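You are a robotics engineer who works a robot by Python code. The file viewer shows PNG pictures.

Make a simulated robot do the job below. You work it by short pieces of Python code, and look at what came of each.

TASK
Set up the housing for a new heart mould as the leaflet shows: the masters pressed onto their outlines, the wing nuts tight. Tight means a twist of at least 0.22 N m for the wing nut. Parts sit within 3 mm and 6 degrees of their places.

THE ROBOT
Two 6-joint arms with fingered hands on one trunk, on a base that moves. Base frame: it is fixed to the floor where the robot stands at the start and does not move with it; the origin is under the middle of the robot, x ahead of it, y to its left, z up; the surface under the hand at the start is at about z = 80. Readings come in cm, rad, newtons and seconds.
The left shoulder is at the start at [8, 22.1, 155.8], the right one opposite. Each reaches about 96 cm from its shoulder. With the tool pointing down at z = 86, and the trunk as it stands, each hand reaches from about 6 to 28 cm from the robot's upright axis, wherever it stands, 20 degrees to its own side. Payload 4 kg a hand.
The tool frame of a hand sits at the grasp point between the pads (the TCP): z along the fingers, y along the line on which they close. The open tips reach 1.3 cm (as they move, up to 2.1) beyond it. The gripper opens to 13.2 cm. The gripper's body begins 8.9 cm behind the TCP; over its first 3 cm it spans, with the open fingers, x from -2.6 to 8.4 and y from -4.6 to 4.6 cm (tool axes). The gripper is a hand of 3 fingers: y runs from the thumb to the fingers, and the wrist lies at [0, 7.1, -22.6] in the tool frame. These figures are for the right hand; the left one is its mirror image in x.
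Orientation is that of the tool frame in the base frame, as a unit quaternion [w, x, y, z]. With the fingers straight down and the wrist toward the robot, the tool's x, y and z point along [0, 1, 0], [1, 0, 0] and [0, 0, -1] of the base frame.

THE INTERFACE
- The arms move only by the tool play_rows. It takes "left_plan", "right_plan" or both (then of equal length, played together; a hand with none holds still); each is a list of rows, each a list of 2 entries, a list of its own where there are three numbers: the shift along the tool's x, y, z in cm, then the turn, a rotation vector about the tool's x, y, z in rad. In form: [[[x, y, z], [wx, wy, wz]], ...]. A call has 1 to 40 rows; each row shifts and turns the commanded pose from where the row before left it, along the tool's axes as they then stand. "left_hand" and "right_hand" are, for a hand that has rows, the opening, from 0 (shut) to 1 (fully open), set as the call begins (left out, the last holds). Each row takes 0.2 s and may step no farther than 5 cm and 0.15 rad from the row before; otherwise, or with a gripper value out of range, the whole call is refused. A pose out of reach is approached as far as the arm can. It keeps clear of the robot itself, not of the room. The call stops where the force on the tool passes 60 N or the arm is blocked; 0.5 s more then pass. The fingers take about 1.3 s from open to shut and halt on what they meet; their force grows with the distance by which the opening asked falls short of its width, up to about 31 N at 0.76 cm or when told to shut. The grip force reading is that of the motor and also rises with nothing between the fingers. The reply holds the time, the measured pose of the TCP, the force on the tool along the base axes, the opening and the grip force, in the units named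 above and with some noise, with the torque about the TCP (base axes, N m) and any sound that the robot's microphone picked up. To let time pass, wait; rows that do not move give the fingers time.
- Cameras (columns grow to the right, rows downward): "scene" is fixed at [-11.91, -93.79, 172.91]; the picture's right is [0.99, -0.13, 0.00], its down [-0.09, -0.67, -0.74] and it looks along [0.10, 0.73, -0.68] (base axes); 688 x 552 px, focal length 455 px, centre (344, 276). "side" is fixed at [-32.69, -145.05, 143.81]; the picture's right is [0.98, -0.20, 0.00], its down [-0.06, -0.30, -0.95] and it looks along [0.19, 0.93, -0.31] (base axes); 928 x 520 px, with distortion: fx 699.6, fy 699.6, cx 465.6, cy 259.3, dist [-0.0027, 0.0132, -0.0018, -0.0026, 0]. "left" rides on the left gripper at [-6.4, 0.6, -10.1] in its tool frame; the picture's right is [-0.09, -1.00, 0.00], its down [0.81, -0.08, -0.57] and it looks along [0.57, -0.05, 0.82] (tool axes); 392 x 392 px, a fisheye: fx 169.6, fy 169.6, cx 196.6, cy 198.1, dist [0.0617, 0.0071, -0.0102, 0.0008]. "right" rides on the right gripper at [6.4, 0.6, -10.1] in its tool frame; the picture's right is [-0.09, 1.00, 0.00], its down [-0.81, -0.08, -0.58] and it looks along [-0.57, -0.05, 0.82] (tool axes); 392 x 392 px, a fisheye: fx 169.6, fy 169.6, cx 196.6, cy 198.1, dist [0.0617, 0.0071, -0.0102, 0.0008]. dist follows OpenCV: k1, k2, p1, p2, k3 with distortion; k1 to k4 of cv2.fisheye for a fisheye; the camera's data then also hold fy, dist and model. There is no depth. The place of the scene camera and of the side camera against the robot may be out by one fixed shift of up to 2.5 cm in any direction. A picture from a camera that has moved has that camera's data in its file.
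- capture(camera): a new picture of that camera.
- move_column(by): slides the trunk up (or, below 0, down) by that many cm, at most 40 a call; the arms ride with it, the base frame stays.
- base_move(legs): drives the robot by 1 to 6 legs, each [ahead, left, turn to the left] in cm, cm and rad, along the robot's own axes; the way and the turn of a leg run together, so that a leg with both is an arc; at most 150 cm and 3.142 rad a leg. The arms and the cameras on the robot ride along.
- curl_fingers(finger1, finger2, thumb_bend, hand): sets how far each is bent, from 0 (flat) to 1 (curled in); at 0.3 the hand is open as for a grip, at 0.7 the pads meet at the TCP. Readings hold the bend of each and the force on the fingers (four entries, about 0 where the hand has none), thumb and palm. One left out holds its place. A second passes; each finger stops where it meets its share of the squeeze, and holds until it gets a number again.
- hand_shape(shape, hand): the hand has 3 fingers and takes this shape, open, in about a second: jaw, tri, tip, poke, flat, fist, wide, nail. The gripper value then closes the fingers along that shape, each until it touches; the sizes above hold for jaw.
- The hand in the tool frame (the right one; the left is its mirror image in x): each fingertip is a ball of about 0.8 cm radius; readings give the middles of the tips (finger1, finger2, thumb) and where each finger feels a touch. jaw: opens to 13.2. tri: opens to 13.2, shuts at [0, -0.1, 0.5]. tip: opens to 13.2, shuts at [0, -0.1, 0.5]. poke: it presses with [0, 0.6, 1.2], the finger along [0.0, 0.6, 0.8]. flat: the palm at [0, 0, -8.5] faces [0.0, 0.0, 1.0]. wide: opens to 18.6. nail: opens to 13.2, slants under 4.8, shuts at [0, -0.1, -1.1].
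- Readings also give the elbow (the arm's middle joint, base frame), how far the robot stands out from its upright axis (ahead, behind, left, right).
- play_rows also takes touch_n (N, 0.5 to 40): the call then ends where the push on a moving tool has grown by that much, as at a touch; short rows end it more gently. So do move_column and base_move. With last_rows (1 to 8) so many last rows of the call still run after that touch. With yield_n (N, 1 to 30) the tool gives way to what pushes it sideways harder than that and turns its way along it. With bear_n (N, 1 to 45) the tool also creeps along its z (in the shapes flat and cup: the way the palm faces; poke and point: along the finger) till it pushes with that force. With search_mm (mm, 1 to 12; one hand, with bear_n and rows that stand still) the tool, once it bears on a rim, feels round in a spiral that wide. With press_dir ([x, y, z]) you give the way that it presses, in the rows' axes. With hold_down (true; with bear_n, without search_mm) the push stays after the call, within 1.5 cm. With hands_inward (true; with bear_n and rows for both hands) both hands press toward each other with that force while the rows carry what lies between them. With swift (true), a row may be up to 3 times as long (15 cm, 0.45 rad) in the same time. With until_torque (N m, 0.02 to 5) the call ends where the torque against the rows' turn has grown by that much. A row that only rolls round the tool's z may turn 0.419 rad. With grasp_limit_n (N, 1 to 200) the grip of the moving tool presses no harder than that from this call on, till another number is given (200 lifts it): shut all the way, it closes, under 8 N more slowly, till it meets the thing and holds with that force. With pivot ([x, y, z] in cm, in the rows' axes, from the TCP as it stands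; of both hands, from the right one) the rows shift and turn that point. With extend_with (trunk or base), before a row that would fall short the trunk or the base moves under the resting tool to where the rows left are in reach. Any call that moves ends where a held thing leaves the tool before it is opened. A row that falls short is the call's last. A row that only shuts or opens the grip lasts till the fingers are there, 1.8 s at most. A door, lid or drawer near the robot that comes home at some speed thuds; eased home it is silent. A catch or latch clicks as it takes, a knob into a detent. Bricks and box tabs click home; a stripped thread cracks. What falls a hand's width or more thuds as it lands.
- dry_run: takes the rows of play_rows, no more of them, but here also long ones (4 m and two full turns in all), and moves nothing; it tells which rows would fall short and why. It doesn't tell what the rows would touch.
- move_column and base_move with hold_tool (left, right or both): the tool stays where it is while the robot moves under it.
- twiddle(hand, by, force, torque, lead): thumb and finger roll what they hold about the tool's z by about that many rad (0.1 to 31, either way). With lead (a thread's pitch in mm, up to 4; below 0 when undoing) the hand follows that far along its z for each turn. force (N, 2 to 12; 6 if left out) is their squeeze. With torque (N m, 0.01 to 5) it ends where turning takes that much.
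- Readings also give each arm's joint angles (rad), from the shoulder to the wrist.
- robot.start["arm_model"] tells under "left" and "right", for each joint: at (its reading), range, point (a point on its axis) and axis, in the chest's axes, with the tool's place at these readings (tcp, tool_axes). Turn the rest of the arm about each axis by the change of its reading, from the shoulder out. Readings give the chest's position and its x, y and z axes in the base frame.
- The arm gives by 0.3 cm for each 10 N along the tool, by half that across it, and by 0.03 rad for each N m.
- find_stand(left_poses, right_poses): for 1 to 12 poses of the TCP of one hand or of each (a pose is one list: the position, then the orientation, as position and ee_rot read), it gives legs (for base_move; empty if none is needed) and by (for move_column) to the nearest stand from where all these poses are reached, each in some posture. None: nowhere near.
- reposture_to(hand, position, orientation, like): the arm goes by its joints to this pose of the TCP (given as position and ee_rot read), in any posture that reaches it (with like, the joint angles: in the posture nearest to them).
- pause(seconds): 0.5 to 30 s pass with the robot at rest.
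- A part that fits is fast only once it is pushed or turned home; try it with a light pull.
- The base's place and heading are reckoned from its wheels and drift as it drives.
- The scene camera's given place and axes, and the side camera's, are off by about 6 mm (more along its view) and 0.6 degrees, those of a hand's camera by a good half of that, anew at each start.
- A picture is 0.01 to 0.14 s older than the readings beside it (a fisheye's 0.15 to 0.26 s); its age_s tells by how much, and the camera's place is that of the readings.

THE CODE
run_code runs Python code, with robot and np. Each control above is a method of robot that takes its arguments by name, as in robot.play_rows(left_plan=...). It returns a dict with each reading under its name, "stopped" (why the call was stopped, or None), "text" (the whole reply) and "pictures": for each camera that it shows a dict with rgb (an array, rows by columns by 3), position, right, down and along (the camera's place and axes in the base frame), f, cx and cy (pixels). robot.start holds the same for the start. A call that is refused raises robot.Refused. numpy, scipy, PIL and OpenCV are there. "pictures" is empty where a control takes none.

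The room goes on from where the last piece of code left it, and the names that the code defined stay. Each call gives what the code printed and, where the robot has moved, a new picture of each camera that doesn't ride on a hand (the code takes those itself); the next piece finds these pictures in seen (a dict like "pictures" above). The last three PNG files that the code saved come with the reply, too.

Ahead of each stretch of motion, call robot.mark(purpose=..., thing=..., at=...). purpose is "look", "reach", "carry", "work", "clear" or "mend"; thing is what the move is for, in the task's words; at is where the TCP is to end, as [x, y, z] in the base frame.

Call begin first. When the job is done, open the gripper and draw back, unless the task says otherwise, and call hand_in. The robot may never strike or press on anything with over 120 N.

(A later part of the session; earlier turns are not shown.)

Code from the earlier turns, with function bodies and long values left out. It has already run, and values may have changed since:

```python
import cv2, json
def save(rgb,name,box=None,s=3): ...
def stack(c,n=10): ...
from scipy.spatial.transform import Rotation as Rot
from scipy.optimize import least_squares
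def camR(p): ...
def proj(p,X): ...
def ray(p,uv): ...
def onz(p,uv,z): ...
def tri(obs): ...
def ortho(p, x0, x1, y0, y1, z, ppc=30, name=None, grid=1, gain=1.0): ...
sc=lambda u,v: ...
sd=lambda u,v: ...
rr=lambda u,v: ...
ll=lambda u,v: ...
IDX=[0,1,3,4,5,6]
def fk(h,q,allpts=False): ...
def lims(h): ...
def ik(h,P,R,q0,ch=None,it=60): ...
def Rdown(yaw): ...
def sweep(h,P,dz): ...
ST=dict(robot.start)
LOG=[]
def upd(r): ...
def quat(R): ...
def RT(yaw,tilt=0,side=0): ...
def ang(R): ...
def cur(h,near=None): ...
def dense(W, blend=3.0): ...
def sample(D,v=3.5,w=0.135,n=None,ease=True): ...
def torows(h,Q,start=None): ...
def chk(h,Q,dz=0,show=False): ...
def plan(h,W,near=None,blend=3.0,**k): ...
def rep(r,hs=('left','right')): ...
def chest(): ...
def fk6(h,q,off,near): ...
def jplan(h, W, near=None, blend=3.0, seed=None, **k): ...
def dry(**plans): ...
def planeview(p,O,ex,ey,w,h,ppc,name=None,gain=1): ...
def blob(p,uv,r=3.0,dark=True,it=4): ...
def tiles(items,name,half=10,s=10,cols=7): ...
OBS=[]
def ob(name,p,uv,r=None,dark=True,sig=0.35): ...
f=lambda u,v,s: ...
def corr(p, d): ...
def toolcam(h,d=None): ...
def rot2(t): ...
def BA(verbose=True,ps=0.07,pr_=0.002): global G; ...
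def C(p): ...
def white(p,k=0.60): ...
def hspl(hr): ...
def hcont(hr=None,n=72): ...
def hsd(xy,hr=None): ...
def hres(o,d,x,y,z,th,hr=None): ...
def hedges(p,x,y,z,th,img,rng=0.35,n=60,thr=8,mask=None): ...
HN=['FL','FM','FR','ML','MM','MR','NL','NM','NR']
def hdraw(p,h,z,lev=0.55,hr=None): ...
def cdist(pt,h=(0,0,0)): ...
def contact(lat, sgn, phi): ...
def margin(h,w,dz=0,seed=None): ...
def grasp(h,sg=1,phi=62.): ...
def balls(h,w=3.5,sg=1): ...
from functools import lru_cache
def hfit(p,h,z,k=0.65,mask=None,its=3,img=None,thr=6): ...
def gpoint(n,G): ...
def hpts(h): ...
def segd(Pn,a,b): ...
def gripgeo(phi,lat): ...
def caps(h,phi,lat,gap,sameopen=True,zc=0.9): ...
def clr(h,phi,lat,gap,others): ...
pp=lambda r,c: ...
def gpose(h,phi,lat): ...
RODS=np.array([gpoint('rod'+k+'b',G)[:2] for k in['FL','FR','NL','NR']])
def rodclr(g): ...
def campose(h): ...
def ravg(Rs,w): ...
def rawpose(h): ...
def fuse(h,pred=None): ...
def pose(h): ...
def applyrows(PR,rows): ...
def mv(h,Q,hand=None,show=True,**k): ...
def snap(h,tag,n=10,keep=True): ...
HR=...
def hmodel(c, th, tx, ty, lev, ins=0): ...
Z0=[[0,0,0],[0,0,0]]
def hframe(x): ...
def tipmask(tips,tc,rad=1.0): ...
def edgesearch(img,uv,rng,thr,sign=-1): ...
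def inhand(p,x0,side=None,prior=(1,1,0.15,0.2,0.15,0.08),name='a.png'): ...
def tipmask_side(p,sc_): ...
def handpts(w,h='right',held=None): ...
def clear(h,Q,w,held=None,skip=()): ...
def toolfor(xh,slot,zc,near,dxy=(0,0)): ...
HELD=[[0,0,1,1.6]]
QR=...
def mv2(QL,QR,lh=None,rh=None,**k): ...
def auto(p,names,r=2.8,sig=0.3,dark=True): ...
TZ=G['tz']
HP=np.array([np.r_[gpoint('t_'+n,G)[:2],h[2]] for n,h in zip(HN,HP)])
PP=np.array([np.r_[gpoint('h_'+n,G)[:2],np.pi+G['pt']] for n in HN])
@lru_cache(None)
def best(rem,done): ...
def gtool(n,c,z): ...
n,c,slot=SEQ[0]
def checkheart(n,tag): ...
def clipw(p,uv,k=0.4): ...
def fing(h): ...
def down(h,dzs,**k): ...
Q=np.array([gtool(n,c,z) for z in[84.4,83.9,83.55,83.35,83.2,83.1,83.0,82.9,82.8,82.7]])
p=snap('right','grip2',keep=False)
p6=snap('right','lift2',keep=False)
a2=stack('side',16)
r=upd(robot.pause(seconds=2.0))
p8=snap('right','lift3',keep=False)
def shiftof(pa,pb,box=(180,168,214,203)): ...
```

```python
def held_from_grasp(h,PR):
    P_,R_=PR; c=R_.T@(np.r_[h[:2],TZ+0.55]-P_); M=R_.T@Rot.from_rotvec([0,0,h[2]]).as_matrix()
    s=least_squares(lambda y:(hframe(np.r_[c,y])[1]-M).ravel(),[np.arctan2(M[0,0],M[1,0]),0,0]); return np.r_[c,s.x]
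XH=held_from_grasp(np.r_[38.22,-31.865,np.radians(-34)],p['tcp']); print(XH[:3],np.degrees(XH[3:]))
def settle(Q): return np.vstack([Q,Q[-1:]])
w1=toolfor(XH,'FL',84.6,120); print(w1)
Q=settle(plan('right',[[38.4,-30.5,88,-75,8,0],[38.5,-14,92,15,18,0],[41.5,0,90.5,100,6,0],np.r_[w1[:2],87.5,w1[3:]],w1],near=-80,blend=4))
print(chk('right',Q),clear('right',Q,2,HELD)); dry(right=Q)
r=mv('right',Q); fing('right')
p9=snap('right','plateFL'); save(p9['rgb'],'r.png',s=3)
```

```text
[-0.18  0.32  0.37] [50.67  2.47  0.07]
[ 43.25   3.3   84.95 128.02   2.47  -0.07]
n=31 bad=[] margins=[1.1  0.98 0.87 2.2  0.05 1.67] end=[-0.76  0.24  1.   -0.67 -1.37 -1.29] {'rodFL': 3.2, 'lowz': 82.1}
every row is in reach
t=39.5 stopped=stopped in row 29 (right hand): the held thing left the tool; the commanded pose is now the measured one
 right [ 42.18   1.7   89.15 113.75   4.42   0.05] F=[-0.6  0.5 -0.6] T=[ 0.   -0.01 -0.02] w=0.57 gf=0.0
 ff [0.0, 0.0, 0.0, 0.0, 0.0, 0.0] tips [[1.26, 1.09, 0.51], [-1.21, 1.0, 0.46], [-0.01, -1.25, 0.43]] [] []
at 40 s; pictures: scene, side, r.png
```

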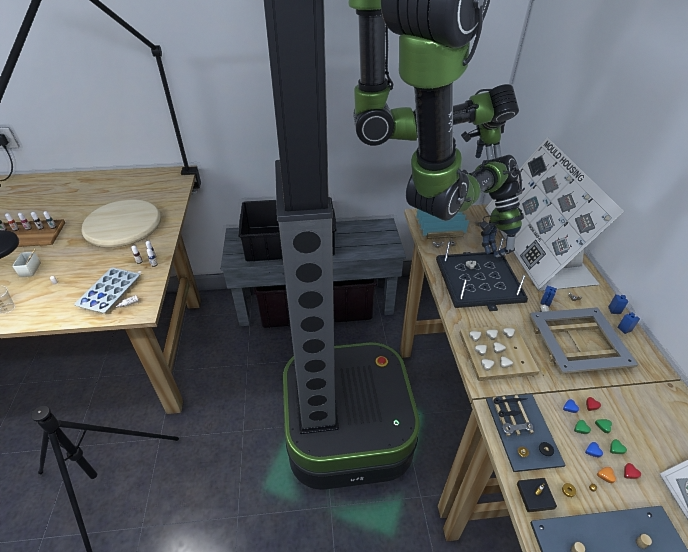

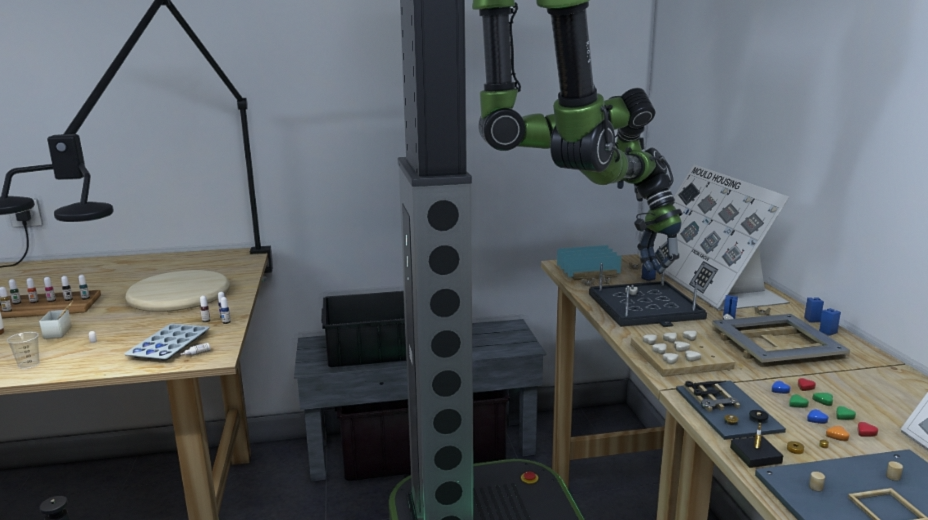

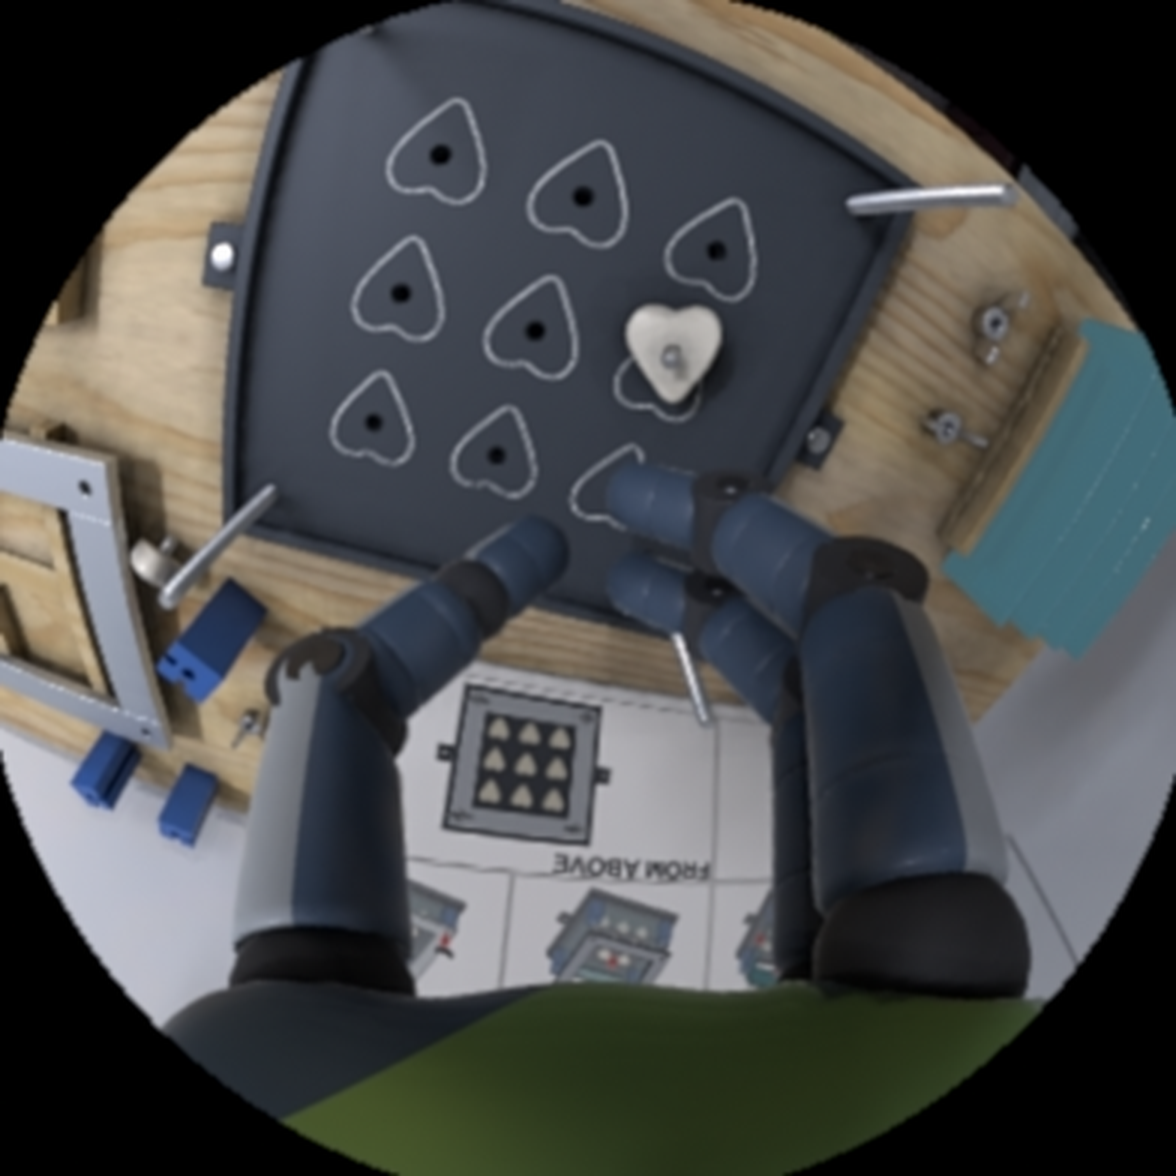

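```python
def biasint(h,Q,q,off):
    qs=[]
    for w in Q: q,ok=ik(h,w[:3],RT(*w[3:]),q,off); qs.append(q.copy())
    qs=np.array(qs); out=[]; tot=np.zeros(3)
    for a,b in zip(qs[:-1],qs[1:]):
        m=(a+b)/2; v=(b-a)/0.2; e=0.05
        acc=(fk(h,m+e*v)[0]+fk(h,m-e*v)[0]-2*fk(h,m)[0])/e**2
        tot+=-fk(h,m)[1].T@acc*0.2; out.append(tot.copy())
    return np.array(out),qs
qq=np.array(LOG[-2]['right_joint angles'])[IDX]; off=np.array(LOG[-2]['right_position'])-fk('right',qq)[0]
B,qs=biasint('right',Q,qq,off); print(np.c_[Q[1:],B,np.abs(np.diff(qs,axis=0)).max(1)/0.2])
B,qs=biasint('right',QR,qq,off); print(np.c_[QR[1:],B][:13])
p9['rgb']=stack('right',24)['rgb']
save(p9['rgb'],'a.png',box=(25,155,105,235),s=12); save(p9['rgb'],'b.png',box=(190,85,260,155),s=12)
a3=stack('side',20); a3['tag']='side'; save(a3['rgb'],'c.png',box=(610,275,660,310),s=20)
```

```text
[[ 38.39 -30.44  87.55 -75.21   7.29  -0.01   0.45  -0.05   0.67   0.46]
 [ 38.41 -29.17  88.32 -67.75   8.8   -0.     0.81   0.06   0.89   0.3 ]
 [ 38.42 -27.78  88.66 -60.18   9.65   0.     1.16   0.32   1.03   0.34]
 [ 38.42 -26.4   89.   -52.61  10.49   0.     1.48   0.64   1.17   0.35]
 [ 38.43 -25.01  89.33 -45.04  11.33   0.     1.76   1.03   1.33   0.36]
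 [ 38.44 -23.62  89.67 -37.46  12.17   0.     2.     1.49   1.5    0.38]
 [ 38.45 -22.23  90.   -29.89  13.01   0.     2.18   1.99   1.69   0.39]
 [ 38.46 -20.84  90.34 -22.32  13.85   0.     2.32   2.54   1.88   0.4 ]
 [ 38.47 -19.45  90.68 -14.75  14.69   0.     2.39   3.13   2.09   0.42]
 [ 38.48 -18.07  91.01  -7.17  15.54   0.     2.41   3.75   2.3    0.43]
 [ 38.48 -16.68  91.35   0.4   16.38   0.     2.37   4.38   2.53   0.45]
 [ 38.49 -15.29  91.69   7.97  17.22   0.     2.28   5.03   2.76   0.46]
 [ 38.57 -13.93  91.89  15.58  17.52   0.     2.12   5.68   2.97   0.49]
 [ 38.79 -12.66  91.86  23.17  16.85   0.     1.91   6.26   3.26   0.51]
 [ 39.05 -11.41  91.72  30.71  15.78   0.     1.65   6.76   3.62   0.51]
 [ 39.32 -10.17  91.59  38.25  14.72   0.     1.35   7.22   3.98   0.51]
 [ 39.59  -8.93  91.46  45.8   13.65   0.     1.04   7.63   4.32   0.5 ]
 [ 39.85  -7.68  91.32  53.34  12.59   0.     0.71   8.     4.65   0.5 ]
 [ 40.12  -6.44  91.19  60.89  11.52   0.     0.37   8.32   4.97   0.49]
 [ 40.39  -5.2   91.06  68.43  10.46   0.     0.03   8.59   5.28   0.47]
 [ 40.65  -3.96  90.92  75.98   9.39   0.    -0.3    8.82   5.57   0.46]
 [ 40.92  -2.71  90.79  83.52   8.33   0.    -0.63   8.99   5.84   0.45]
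 [ 41.18  -1.47  90.66  91.07   7.26   0.    -0.94   9.1    6.1    0.43]
 [ 41.49  -0.29  90.41  98.61   6.21  -0.    -1.22   9.17   6.35   0.42]
 [ 41.89   0.72  89.83 106.17   5.22  -0.02  -1.52   9.19   6.6    0.4 ]
 [ 42.36   1.62  89.03 113.73   4.27  -0.03  -1.85   9.11   6.84   0.4 ]
 [ 42.83   2.51  88.22 121.29   3.32  -0.05  -2.17   8.93   7.06   0.42]
 [ 43.24   3.28  86.67 127.86   2.49  -0.07  -2.88   8.36   7.33   0.51]
 [ 43.25   3.3   84.95 128.02   2.47  -0.07  -3.63   8.16   7.66   0.45]
 [ 43.25   3.3   84.95 128.02   2.47  -0.07  -3.63   8.16   7.66   0.  ]]
[[ 38.28 -26.13  87.77 -28.86   9.19  -0.     0.21   0.19   2.57]
 [ 38.32 -24.73  88.96 -22.4   12.57  -0.     0.42   0.56   3.54]
 [ 38.35 -23.06  89.6  -15.03  13.47   0.     0.6    1.21   3.79]
 [ 38.38 -21.39  90.23  -7.66  14.3    0.     0.69   1.9    4.04]
 [ 38.4  -19.72  90.85  -0.28  15.14   0.     0.68   2.61   4.29]
 [ 38.43 -18.05  91.48   7.09  15.97   0.     0.59   3.33   4.54]
 [ 38.46 -16.39  92.11  14.46  16.81   0.     0.42   4.05   4.8 ]
 [ 38.51 -14.73  92.68  21.85  17.45   0.     0.16   4.75   5.03]
 [ 38.69 -13.16  92.91  29.25  16.92   0.    -0.17   5.31   5.3 ]
 [ 38.99 -11.7   92.84  36.5   15.37   0.    -0.57   5.67   5.75]
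 [ 39.3  -10.25  92.73  43.74  13.72   0.    -1.     5.95   6.21]
 [ 39.61  -8.81  92.63  50.97  12.06   0.    -1.46   6.19   6.66]
 [ 39.92  -7.36  92.53  58.2   10.41   0.    -1.93   6.38   7.11]]
at 40 s; pictures: a.png, b.png, c.png
```

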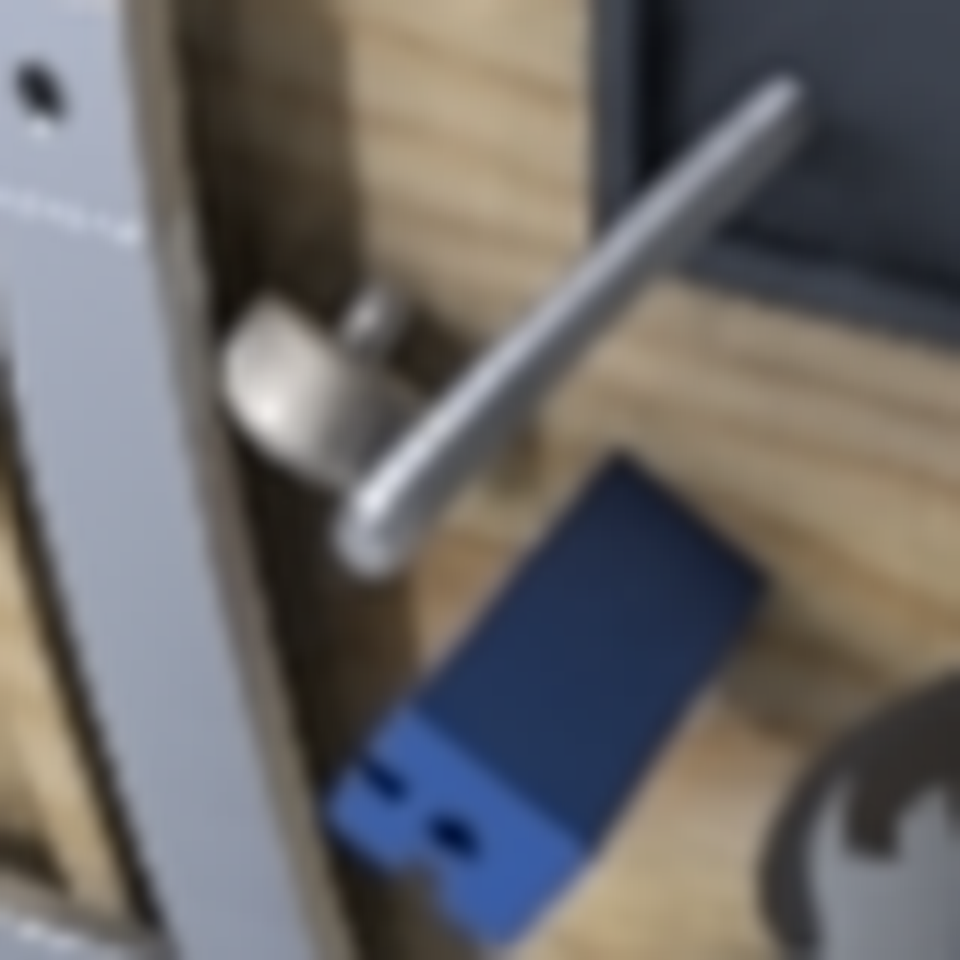

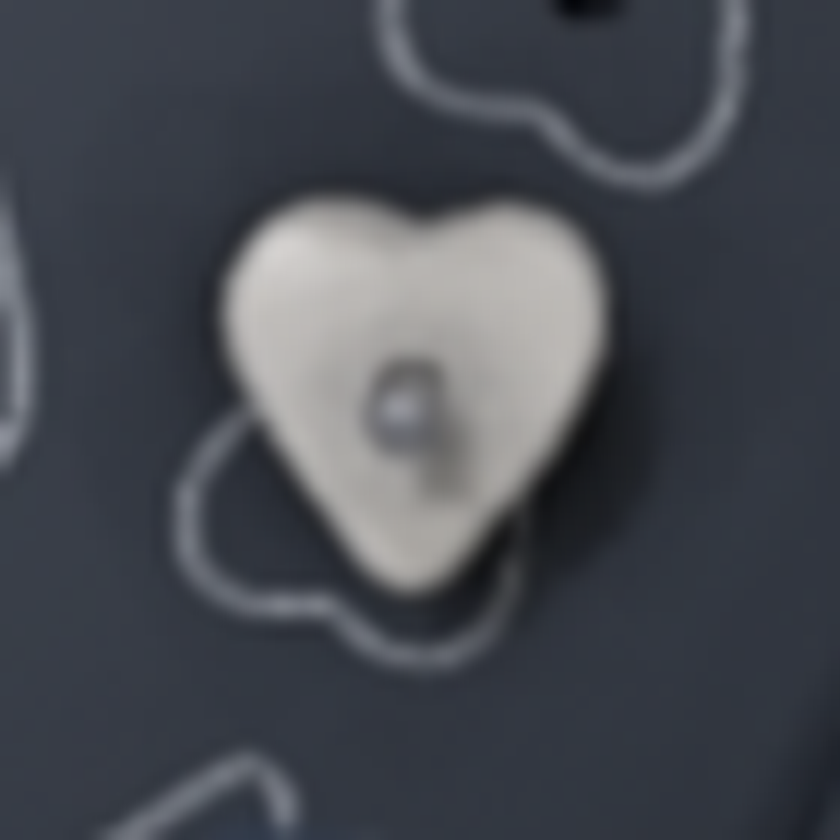

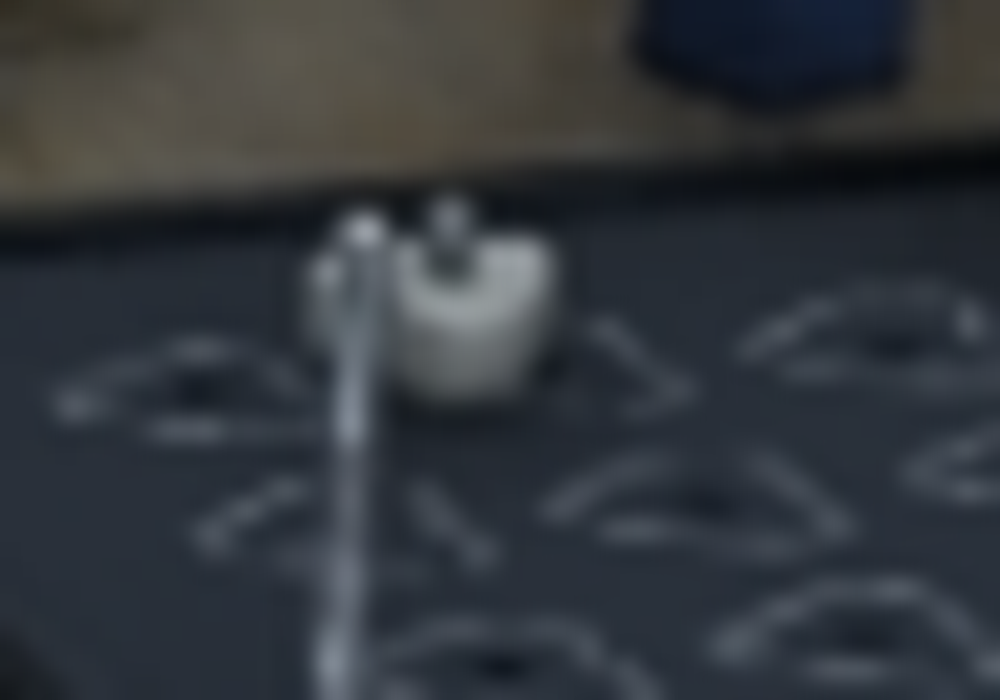

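```python
N0=len(OBS)
auto(p9,['h_'+n for n in ['NL','NM','NR','MM','MR','FM','FR']],3.4); auto(p9,['f1'],2.5,0.5); auto(p9,['f2','pA','nutL2','nutL3'],1.8,0.6); ob('scrR',p9,f(222,255,3),sig=0.8); ob('scrL',p9,f(818,439,3),sig=0.8)
ob('rodNLb',p9,f(853,207,3),sig=1); ob('rodNLt',p9,f(1008,195,3),sig=1); ob('rodFRb',p9,f(270,490,3),sig=1); ob('rodFRt',p9,f(168,598,3),sig=1); ob('rodFLt',p9,f(706,717,3),sig=1)
BA(False)
print(clear('right',np.array([cur('right',110)]),13.2))
robot.mark(purpose='mend',thing='heart master',at=pose('right')[0].tolist())
r=upd(robot.hand_shape(shape='nail',hand='right')); fuse('right',pose('right')); fing('right')
r=mv('right',[Z0]*2,hand=3.6/13.2); fing('right'); print(ST['right_bend'])
pn=snap('right','nail',keep=False); save(pn['rgb'],'r.png',s=3)
a3=stack('side',20); a3['tag']='side'; save(a3['rgb'],'c.png',box=(620,215,700,285),s=14)
```

```text
cost 45.70906649892011 n 427
left [ 0.28 -0.1   0.17] [-0.13  0.28  0.05] +- [0.1  0.1  0.11] [0.23 0.17 0.15]
right [0.03 0.3  0.49] [-0.24 -0.06  0.07] +- [0.04 0.05 0.08] [0.11 0.11 0.11]
scene [-1.39 -0.34  0.41] [-0.25 -0.24  0.11] +- [0.66 0.72 0.4 ] [0.27 0.27 0.21]
side [-1.45  0.16  0.39] [-0.47 -0.23  0.62] +- [0.77 0.81 0.53] [0.25 0.25 0.21]
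{'px': '38.612+-0.055', 'py': '-0.725+-0.051', 'pz': '81.767+-0.104', 'pt': '-0.024+-0.002', 'pitx': '4.495+-0.016', 'pity': '4.495+-0.017', 'ox': '-0.010+-0.033', 'a': '8.191+-0.022', 'rz': '88.781+-0.106', 'fx': '55.978+-0.060', 'fy': '-26.717+-0.059', 'fz': '82.341+-0.102', 'ft': '-0.023+-0.003', 'postz': '85.258+-0.112', 'tx': '33.758+-0.044', 'ty': '-27.287+-0.043', 'tz': '82.212+-0.111', 'tt': '-0.014+-0.002', 'tp': '4.511+-0.022'}
big: []
{'rodFR': 2.9, 'lowz': 87.3}
 ff [0.0, 0.0, 0.0, 0.1, 0.0, 0.0] tips [[1.15, 6.74, 0.78], [-1.2, 6.8, 0.75], [0.08, -7.01, 0.68]] [] []
t=43.0 stopped=None
 right [ 42.2    1.72  89.15 113.69   4.41   0.06] F=[ 0.  -1.1  0.8] T=[-0.05  0.   -0.02] w=3.59 gf=0.2
 ff [0.1, 0.1, 0.1, 0.1, 0.0, 0.1] tips [[1.17, 2.77, -1.1], [-1.21, 2.55, -1.1], [-0.04, -2.76, -1.09]] [] []
[0.63, 0.63, 0.48]
at 43 s; pictures: scene, side, r.png, c.png
```

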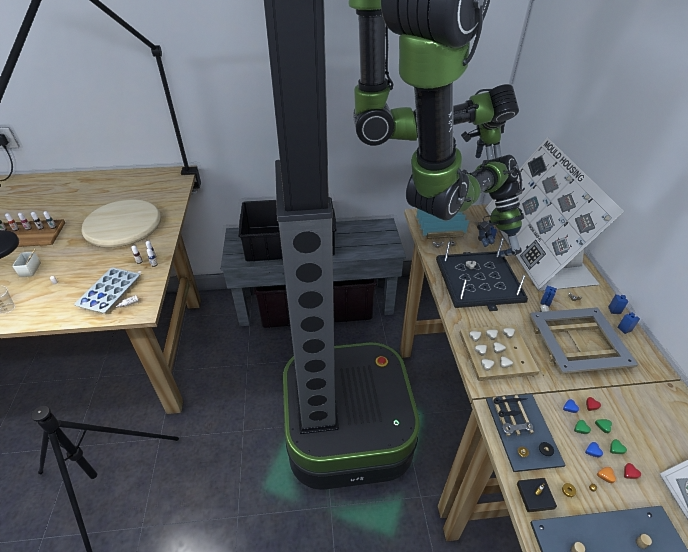

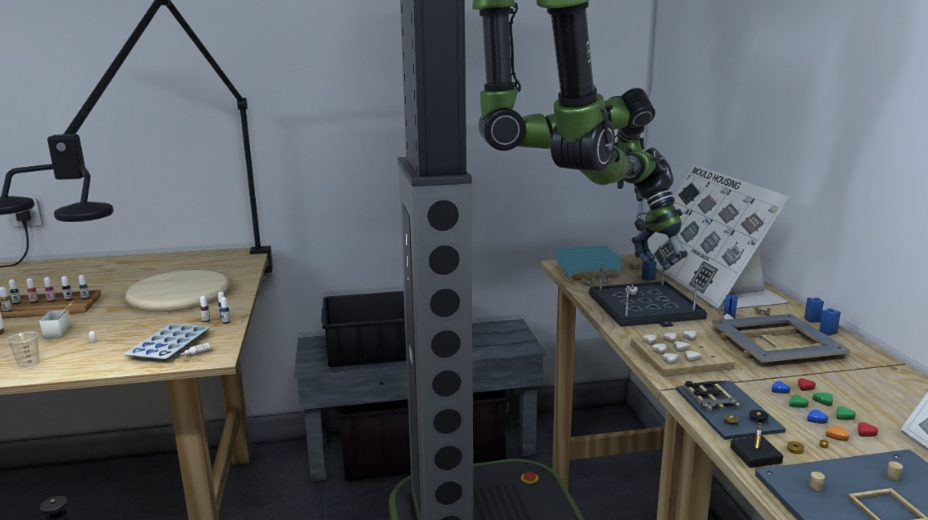

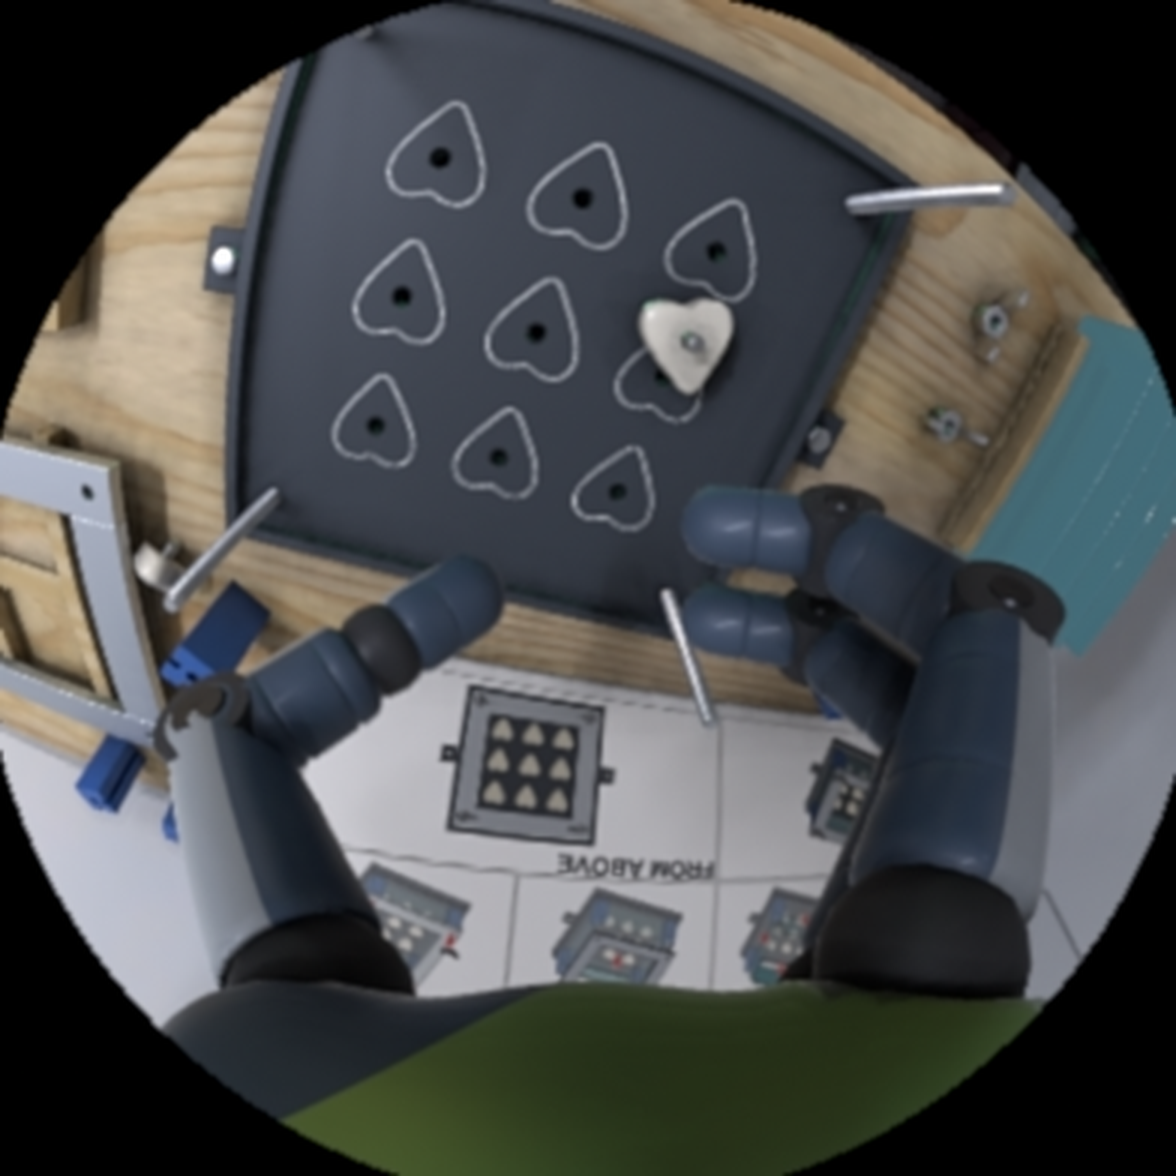

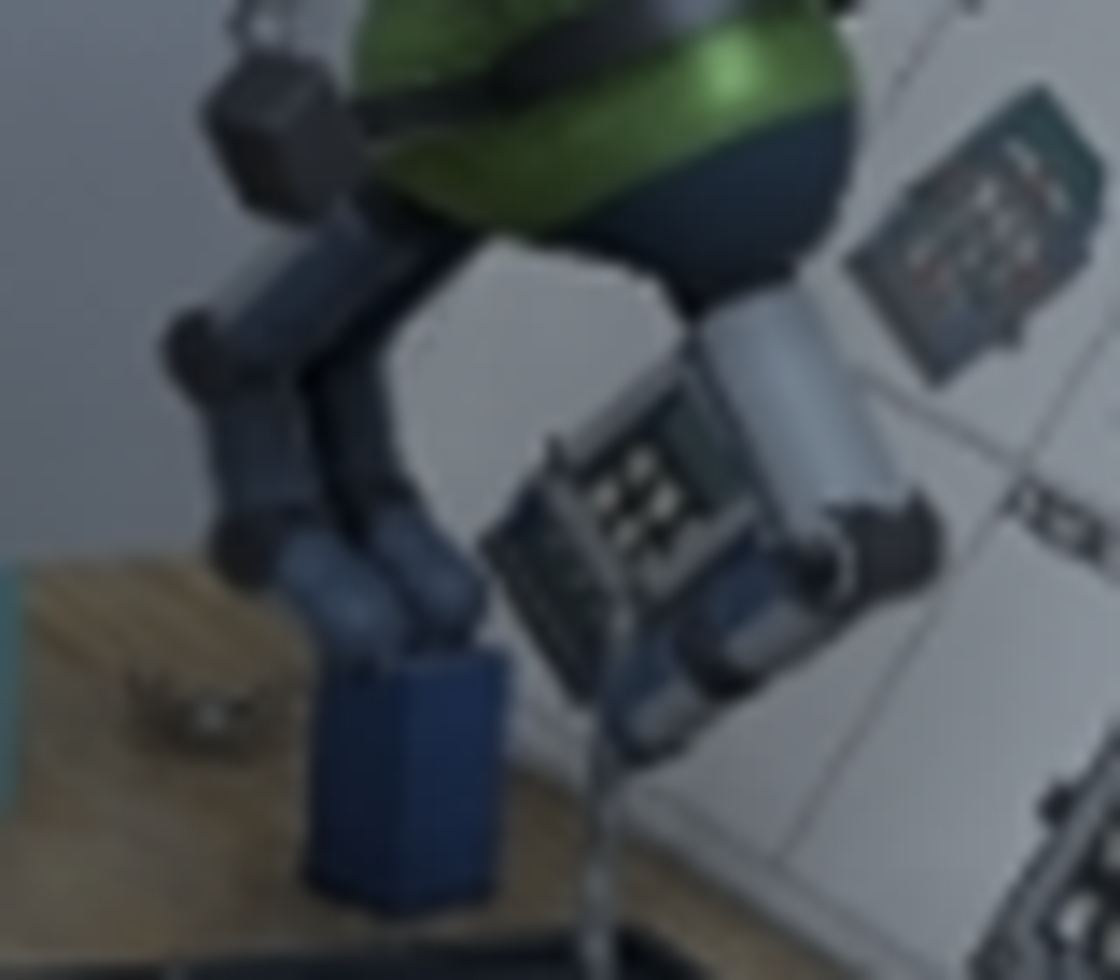

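```python
tc=toolcam('right')
for lab,uv,x in[('f1 tip',(718,527),1.17),('f1 dip',(840,503),2.0),('f1 pip',(1012,600),2.1),('f1 outer',(1066,612),1.6),('f1 dip outer',(886,508),1.7),('f2 dip',(818,609),-0.4),('th tip',(466,596),0),('th dip',(380,648),0.3),('th pip',(205,708),0.9),('th outer',(157,730),0.4)]:
    d=ray(tc,f(*uv,3)); print(lab,tc['position']+d*(x-tc['position'][0])/d[0])
pn['rgb']=stack('right',24)['rgb']
save(pn['rgb'],'a.png',box=(110,150,300,240),s=7)
r=upd(robot.pause(seconds=1.0)); fuse('right',pose('right'))
pn2=snap('right','nail2',keep=False); tiles([(pn,[228,115],'a'),(pn2,[228,115],'b')],'b.png',half=25,s=10,cols=2)
```

```text
f1 tip [ 1.17  2.61 -1.25]
f1 dip [ 2.    4.63 -2.15]
f1 pip [ 2.1   5.91 -5.39]
f1 outer [ 1.6   7.47 -5.23]
f1 dip outer [ 1.7   5.8  -1.84]
f2 dip [-0.4   4.61 -2.07]
th tip [ 0.   -2.64 -1.21]
th dip [ 0.3  -3.87 -3.13]
th pip [ 0.9  -6.37 -5.22]
th outer [ 0.4  -7.99 -5.34]
at 44 s; pictures: scene, side, a.png, b.png
```

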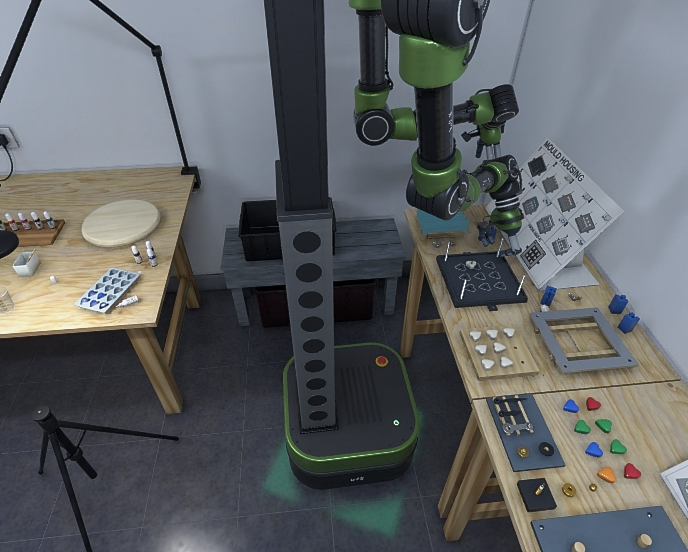

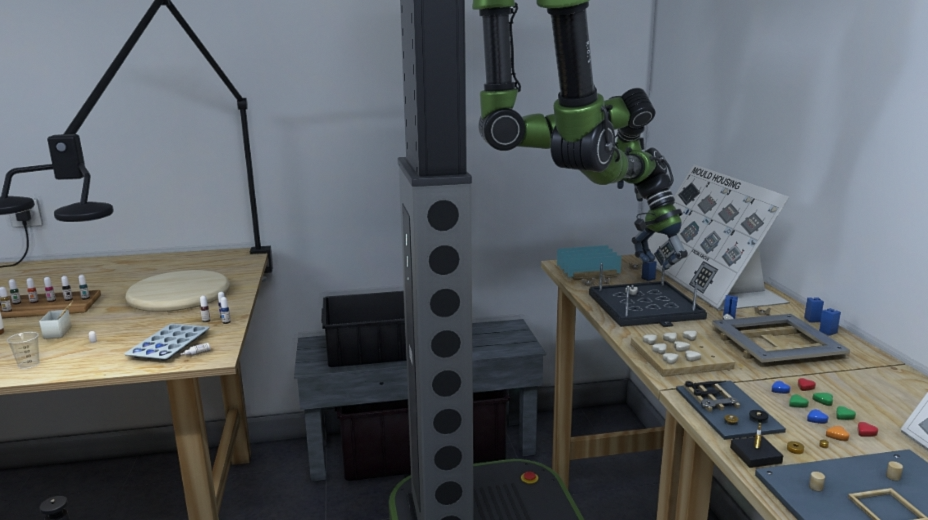

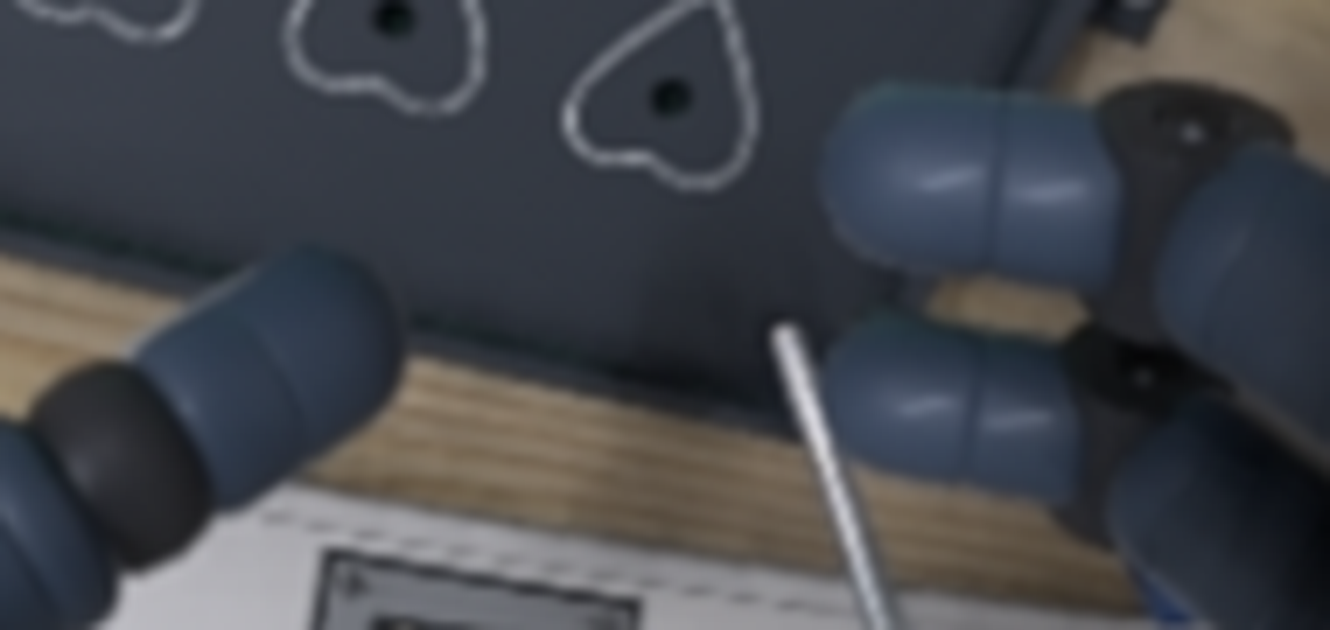

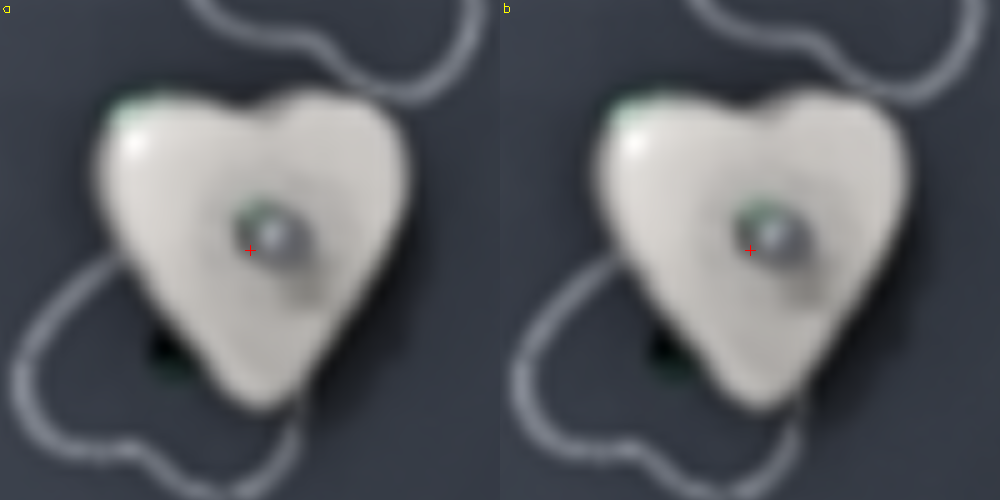

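```python
def hpts(h):
    out=[]
    for z,ins in[(0.3,-0.08),(0.6,-0.04),(0.85,0.03),(1.05,0.18)]:
        c=hcont(HR-ins,120)@rot2(h[2]).T+h[:2]; out.append(np.c_[c,np.full(120,z)])
    return np.vstack(out)
def caps(h,phi,lat,gap,sameopen=True,zc=0.82):
    g=gripgeo(phi,lat); a=h[2]+np.radians(phi); y=np.array([np.cos(a),np.sin(a),0]); x=np.array([-y[1],y[0],0]); o=np.r_[h[:2],zc]
    sf=[g[1,0],g[2,0]]
    if sameopen and gap>0: sf=[max(sf)]*2
    out=[]
    for l,s,sg,v in[(lat,g[0,0]+gap,-1,(1.7,1.6)),(lat+1.2,sf[0]+gap,1,(2.05,0.85)),(lat-1.2,sf[1]+gap,1,(2.05,0.85))]:
        c=o+l*x+sg*(s-0.05)*y; out.append((c,c+sg*v[0]*y+[0,0,v[1]]))
    return out
for phi,lat in[(0,0),(15,-0.1),(25,-0.2),(30,-0.3),(35,-0.3),(40,-0.3),(40,-0.2),(45,-0.3),(45,-0.2),(50,-0.2),(55,-0.15),(62,0),(180,0)]:
    g=gripgeo(phi,lat)
    print(phi,lat,g[:,0],g[:,1].round(),'behind',np.array([clr(pp(0,0),phi,lat,gp,[pp(1,0),pp(1,1),pp(1,-1)]) for gp in(0,.3)]),'thumb nb',np.array([clr(pp(0,0),phi,lat,gp,[pp(0,1)]) for gp in(0,.3)]),'finger nb',np.array([clr(pp(0,0),phi,lat,gp,[pp(0,-1)]) for gp in(0,.3)]))
rem=[0,3,4,5,6,7,8]
for i in rem:
    print(HN[i],[(phi,round(float(clr(HP[i],phi,lat,0.3,[HP[j] for j in rem if j!=i])),2)) for phi,lat in[(-62,.05),(-50,.2),(-45,.2),(-35,.3),(0,0),(35,-.3),(45,-.2),(50,-.2),(62,-.05)]])
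```

```text
0 0 [1.95 1.71 1.71] [ 18.  54. -54.] behind [-0.2 -0.4] thumb nb [1.74 1.89] finger nb [1.74 1.89]
15 -0.1 [2.17 1.64 1.94] [ 14.  40. -54.] behind [ 0.04 -0.09] thumb nb [1.98 2.05] finger nb [1.3  1.45]
25 -0.2 [2.31 1.69 2.  ] [  7.  33. -50.] behind [0.47 0.41] thumb nb [1.52 1.55] finger nb [1.11 1.15]
30 -0.3 [2.35 1.74 1.96] [  2.  28. -47.] behind [0.78 0.72] thumb nb [1.22 1.23] finger nb [1.06 1.05]
35 -0.3 [2.38 1.75 1.99] [ -1.  22. -41.] behind [0.98 0.95] thumb nb [1.02 1.  ] finger nb [0.9  0.86]
40 -0.3 [2.39 1.76 1.98] [ -5.  20. -31.] behind [1.11 0.91] thumb nb [0.82 0.78] finger nb [0.71 0.65]
40 -0.2 [2.39 1.72 2.04] [ -4.  23. -29.] behind [1.09 0.93] thumb nb [0.92 0.88] finger nb [0.62 0.55]
45 -0.3 [2.39 1.79 1.96] [-10.  17. -28.] behind [1.06 0.86] thumb nb [0.62 0.55] finger nb [0.48 0.41]
45 -0.2 [2.4  1.75 2.  ] [ -2.  20. -20.] behind [1.07 0.87] thumb nb [0.71 0.65] finger nb [0.4  0.31]
50 -0.2 [2.4  1.79 1.94] [ -6.  16. -19.] behind [1.05 0.84] thumb nb [0.5  0.43] finger nb [0.18 0.07]
55 -0.15 [2.39 1.82 1.89] [ -7.  16. -14.] behind [1.08 0.88] thumb nb [0.34 0.24] finger nb [-0.07 -0.17]
62 0 [2.38 1.84 1.82] [ -4.  21. -14.] behind [1.18 0.99] thumb nb [0.18 0.06] finger nb [-0.37 -0.47]
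180 0 [2.49 1.99 1.99] [  0.  21. -21.] behind [-0.1 -0.2] thumb nb [1.45 1.6 ] finger nb [1.45 1.6 ]
FL [(-62, 0.68), (-50, 0.28), (-45, 0.04), (-35, -0.31), (0, 0.37), (35, 1.08), (45, 1.34), (50, 1.57), (62, 1.81)]
ML [(-62, -0.41), (-50, -0.69), (-45, -0.73), (-35, -0.57), (0, -0.59), (35, -0.13), (45, -0.41), (50, -0.53), (62, -0.53)]
MM [(-62, -0.67), (-50, -0.51), (-45, -0.33), (-35, 0.2), (0, -0.22), (35, 0.32), (45, 0.15), (50, 0.31), (62, -0.03)]
MR [(-62, -0.39), (-50, -0.27), (-45, -0.12), (-35, 0.2), (0, -0.01), (35, 0.14), (45, 0.52), (50, 0.77), (62, 0.15)]
NL [(-62, -0.13), (-50, -0.53), (-45, -0.71), (-35, -0.72), (0, -0.55), (35, -0.15), (45, -0.03), (50, -0.19), (62, -0.31)]
NM [(-62, -0.6), (-50, -0.6), (-45, -0.57), (-35, -0.52), (0, -0.44), (35, -0.37), (45, -0.7), (50, -0.68), (62, -0.38)]
NR [(-62, 0.09), (-50, -0.51), (-45, -0.69), (-35, -0.7), (0, -0.53), (35, -0.4), (45, -0.14), (50, -0.33), (62, -0.69)]
at 44 s; pictures: none, as the robot has not moved
```

```python
CAND=[(s*p,s*l) for p,l in[(35,-0.2),(40,-0.2),(45,-0.2),(50,-0.2),(55,-0.15),(62,-0.05)] for s in(1,-1)]
def rodclr(g):
    R=Rdown(g[2])[:2,:2]; out=9
    for v in (RODS-g[:2])@R:
        w=2.4 if v[1]>0 else 1.3; out=min(out,np.hypot(max(abs(v[0])-w,0),max(abs(v[1])-8,0))-0.25)
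    return out
CP={c:np.array([[9 if i==j else clr(HP[i],*c,0.3,[HP[j]]) for j in range(9)] for i in range(9)]) for c in CAND}
CQ={c:np.array([[9 if i==j else clr(PP[i],*c,0.3,[PP[j]]) for j in range(9)] for i in range(9)]) for c in CAND}
MP={c:[margin('right',np.r_[gpose(HP[i],*c)[:2],83,gpose(HP[i],*c)[2]],seed=100)[1].min() for i in range(9)] for c in CAND}
MQ={c:[min(margin('right',np.r_[gpose(PP[i],*c)[:2],83.5,gpose(PP[i],*c)[2]],seed=100)[1].min(),rodclr(gpose(PP[i],*c))/6) for i in range(9)] for c in CAND}
for c in CAND: print(c,np.array(MP[c]),np.array(MQ[c]))
@lru_cache(None)
def best(rem,done):
    if len(done)==9: return (0,())
    row=len(done)//3; out=(1e9,())
    for s_ in WILD:
        if s_//3==row and s_ not in done and len(done)>0:
            nx=best(rem,tuple(sorted(done+(s_,))))
            if nx[0]<out[0]: out=(nx[0],(('wild',None,HN[s_]),)+nx[1])
    for i in rem:
        rest=tuple(j for j in rem if j!=i)
        for c in CAND:
            a=min([CP[c][i,j] for j in rest]+[9])
            if a<0.05 or MP[c][i]<0.05: continue
            for s_ in range(3*row,3*row+3):
                if s_ in done or s_ in WILD or MQ[c][s_]<0.1: continue
                b=min([CQ[c][s_,j] for j in done]+[9])
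                if b<0.2: continue
                nx=best(rest,tuple(sorted(done+(s_,))))
                cost=nx[0]+0.1/min(a,.7)**2+0.1/min(b,.7)**2+0.004/min(MP[c][i],.25)**2+0.004/min(MQ[c][s_],.3)**2+abs(abs(c[0])-48)*0.02
                if cost<out[0]: out=(cost,((HN[i],c,HN[s_],round(float(a),2),round(float(b),2),round(float(MP[c][i]),2),round(float(MQ[c][s_]),2)),)+nx[1])
    return out
for WILD in[(0,6),(0,3),(0,8),(0,7)]:
    best.cache_clear(); b=best((0,3,4,5,6,7,8),()); print(WILD,b[0])
    for x in b[1]: print('  ',x)
```

```text
(35, -0.2) [0.28 0.35 0.13 0.3  0.14 0.16 0.25 0.4  0.33] [-0.25 -0.06  0.15 -0.4  -0.21  0.03 -0.58 -0.39 -0.14]
(-35, 0.2) [0.11 0.1  0.26 0.09 0.17 0.16 0.1  0.08 0.08] [ 0.63  0.48 -0.04  0.11  0.52  0.11 -0.04  0.36  0.38]
(40, -0.2) [0.32 0.39 0.14 0.34 0.16 0.18 0.29 0.44 0.37] [-0.06  0.13  0.33 -0.21 -0.01  0.09 -0.39 -0.19 -0.04]
(-40, 0.2) [0.12 0.11 0.29 0.09 0.2  0.18 0.11 0.08 0.08] [ 0.64  0.37 -0.04  0.08  0.53  0.19 -0.04  0.25  0.39]
(45, -0.2) [0.35 0.43 0.16 0.38 0.18 0.21 0.32 0.48 0.41] [-0.04  0.24  0.46 -0.02  0.18  0.1  -0.2   0.01 -0.04]
(-45, 0.2) [0.13 0.11 0.33 0.1  0.22 0.2  0.12 0.08 0.09] [ 0.46  0.25 -0.04  0.09  0.53  0.3  -0.04  0.15  0.4 ]
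(50, -0.2) [0.39 0.48 0.17 0.42 0.21 0.24 0.36 0.53 0.46] [-0.04  0.13  0.46  0.17  0.36  0.19 -0.    0.1  -0.04]
(-50, 0.2) [0.15 0.12 0.36 0.11 0.25 0.23 0.14 0.09 0.1 ] [ 0.46  0.14 -0.04  0.18  0.52  0.42 -0.04  0.1   0.58]
(55, -0.15) [0.43 0.52 0.19 0.47 0.24 0.27 0.4  0.58 0.5 ] [-0.04  0.07  0.44  0.35  0.51  0.31  0.19  0.13 -0.04]
(-55, 0.15) [0.17 0.13 0.4  0.13 0.28 0.26 0.15 0.09 0.11] [ 0.44  0.08 -0.04  0.3   0.51  0.52 -0.04  0.13  0.55]
(62, -0.05) [0.49 0.59 0.23 0.53 0.28 0.31 0.45 0.65 0.57] [ 0.01  0.08  0.4   0.57  0.53  0.47  0.44  0.15 -0.04]
(-62, 0.05) [0.2  0.16 0.46 0.15 0.33 0.3  0.18 0.11 0.13] [ 0.4   0.09 -0.    0.46  0.51  0.55 -0.04  0.15  0.49]
(0, 6) 5.632912816888006
   ('FL', (45, -0.2), 'FM', 1.34, 9.0, 0.35, 0.24)
   ('wild', None, 'FL')
   ('MM', (45, -0.2), 'FR', 0.75, 0.65, 0.18, 0.46)
   ('ML', (50, -0.2), 'ML', 1.76, 1.53, 0.42, 0.17)
   ('NL', (-50, 0.2), 'MR', 0.69, 1.53, 0.14, 0.42)
   ('MR', (-40, 0.2), 'MM', 1.26, 0.55, 0.18, 0.53)
   ('NR', (-50, 0.2), 'NR', 0.91, 1.53, 0.1, 0.58)
   ('NM', (-40, 0.2), 'NM', 9.0, 0.88, 0.08, 0.25)
   ('wild', None, 'NL')
(0, 3) 5.3899352817849
   ('FL', (45, -0.2), 'FM', 1.34, 9.0, 0.35, 0.24)
   ('wild', None, 'FL')
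   ('MM', (45, -0.2), 'FR', 0.75, 0.65, 0.18, 0.46)
   ('ML', (50, -0.2), 'MR', 1.76, 0.84, 0.42, 0.19)
   ('MR', (-45, 0.2), 'MM', 1.42, 0.65, 0.2, 0.53)
   ('wild', None, 'ML')
   ('NM', (-50, 0.2), 'NR', 1.25, 1.53, 0.09, 0.58)
   ('NR', (55, -0.15), 'NL', 2.83, 1.7, 0.5, 0.19)
   ('NL', (-40, 0.2), 'NM', 9.0, 0.55, 0.11, 0.25)
(0, 8) 5.6122971493516705
   ('FL', (45, -0.2), 'FM', 1.34, 9.0, 0.35, 0.24)
   ('wild', None, 'FL')
   ('MM', (45, -0.2), 'FR', 0.75, 0.65, 0.18, 0.46)
   ('ML', (50, -0.2), 'ML', 1.76, 1.53, 0.42, 0.17)
   ('NL', (-50, 0.2), 'MR', 0.69, 1.53, 0.14, 0.42)
   ('NM', (-35, 0.2), 'MM', 0.89, 0.76, 0.08, 0.52)
   ('wild', None, 'NR')
   ('NR', (62, -0.05), 'NL', 0.94, 1.91, 0.57, 0.44)
   ('MR', (-35, 0.2), 'NM', 9.0, 0.76, 0.16, 0.36)
(0, 7) 5.117389319697948
   ('FL', (45, -0.2), 'FM', 1.34, 9.0, 0.35, 0.24)
   ('wild', None, 'FL')
   ('MM', (45, -0.2), 'FR', 0.75, 0.65, 0.18, 0.46)
   ('ML', (50, -0.2), 'ML', 1.76, 1.53, 0.42, 0.17)
   ('NL', (-50, 0.2), 'MR', 0.69, 1.53, 0.14, 0.42)
   ('MR', (-40, 0.2), 'MM', 1.26, 0.55, 0.18, 0.53)
   ('NR', (-50, 0.2), 'NR', 0.91, 1.53, 0.1, 0.58)
   ('NM', (55, -0.15), 'NL', 9.0, 1.7, 0.58, 0.19)
   ('wild', None, 'NM')
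at 44 s; pictures: none, as the robot has not moved
```

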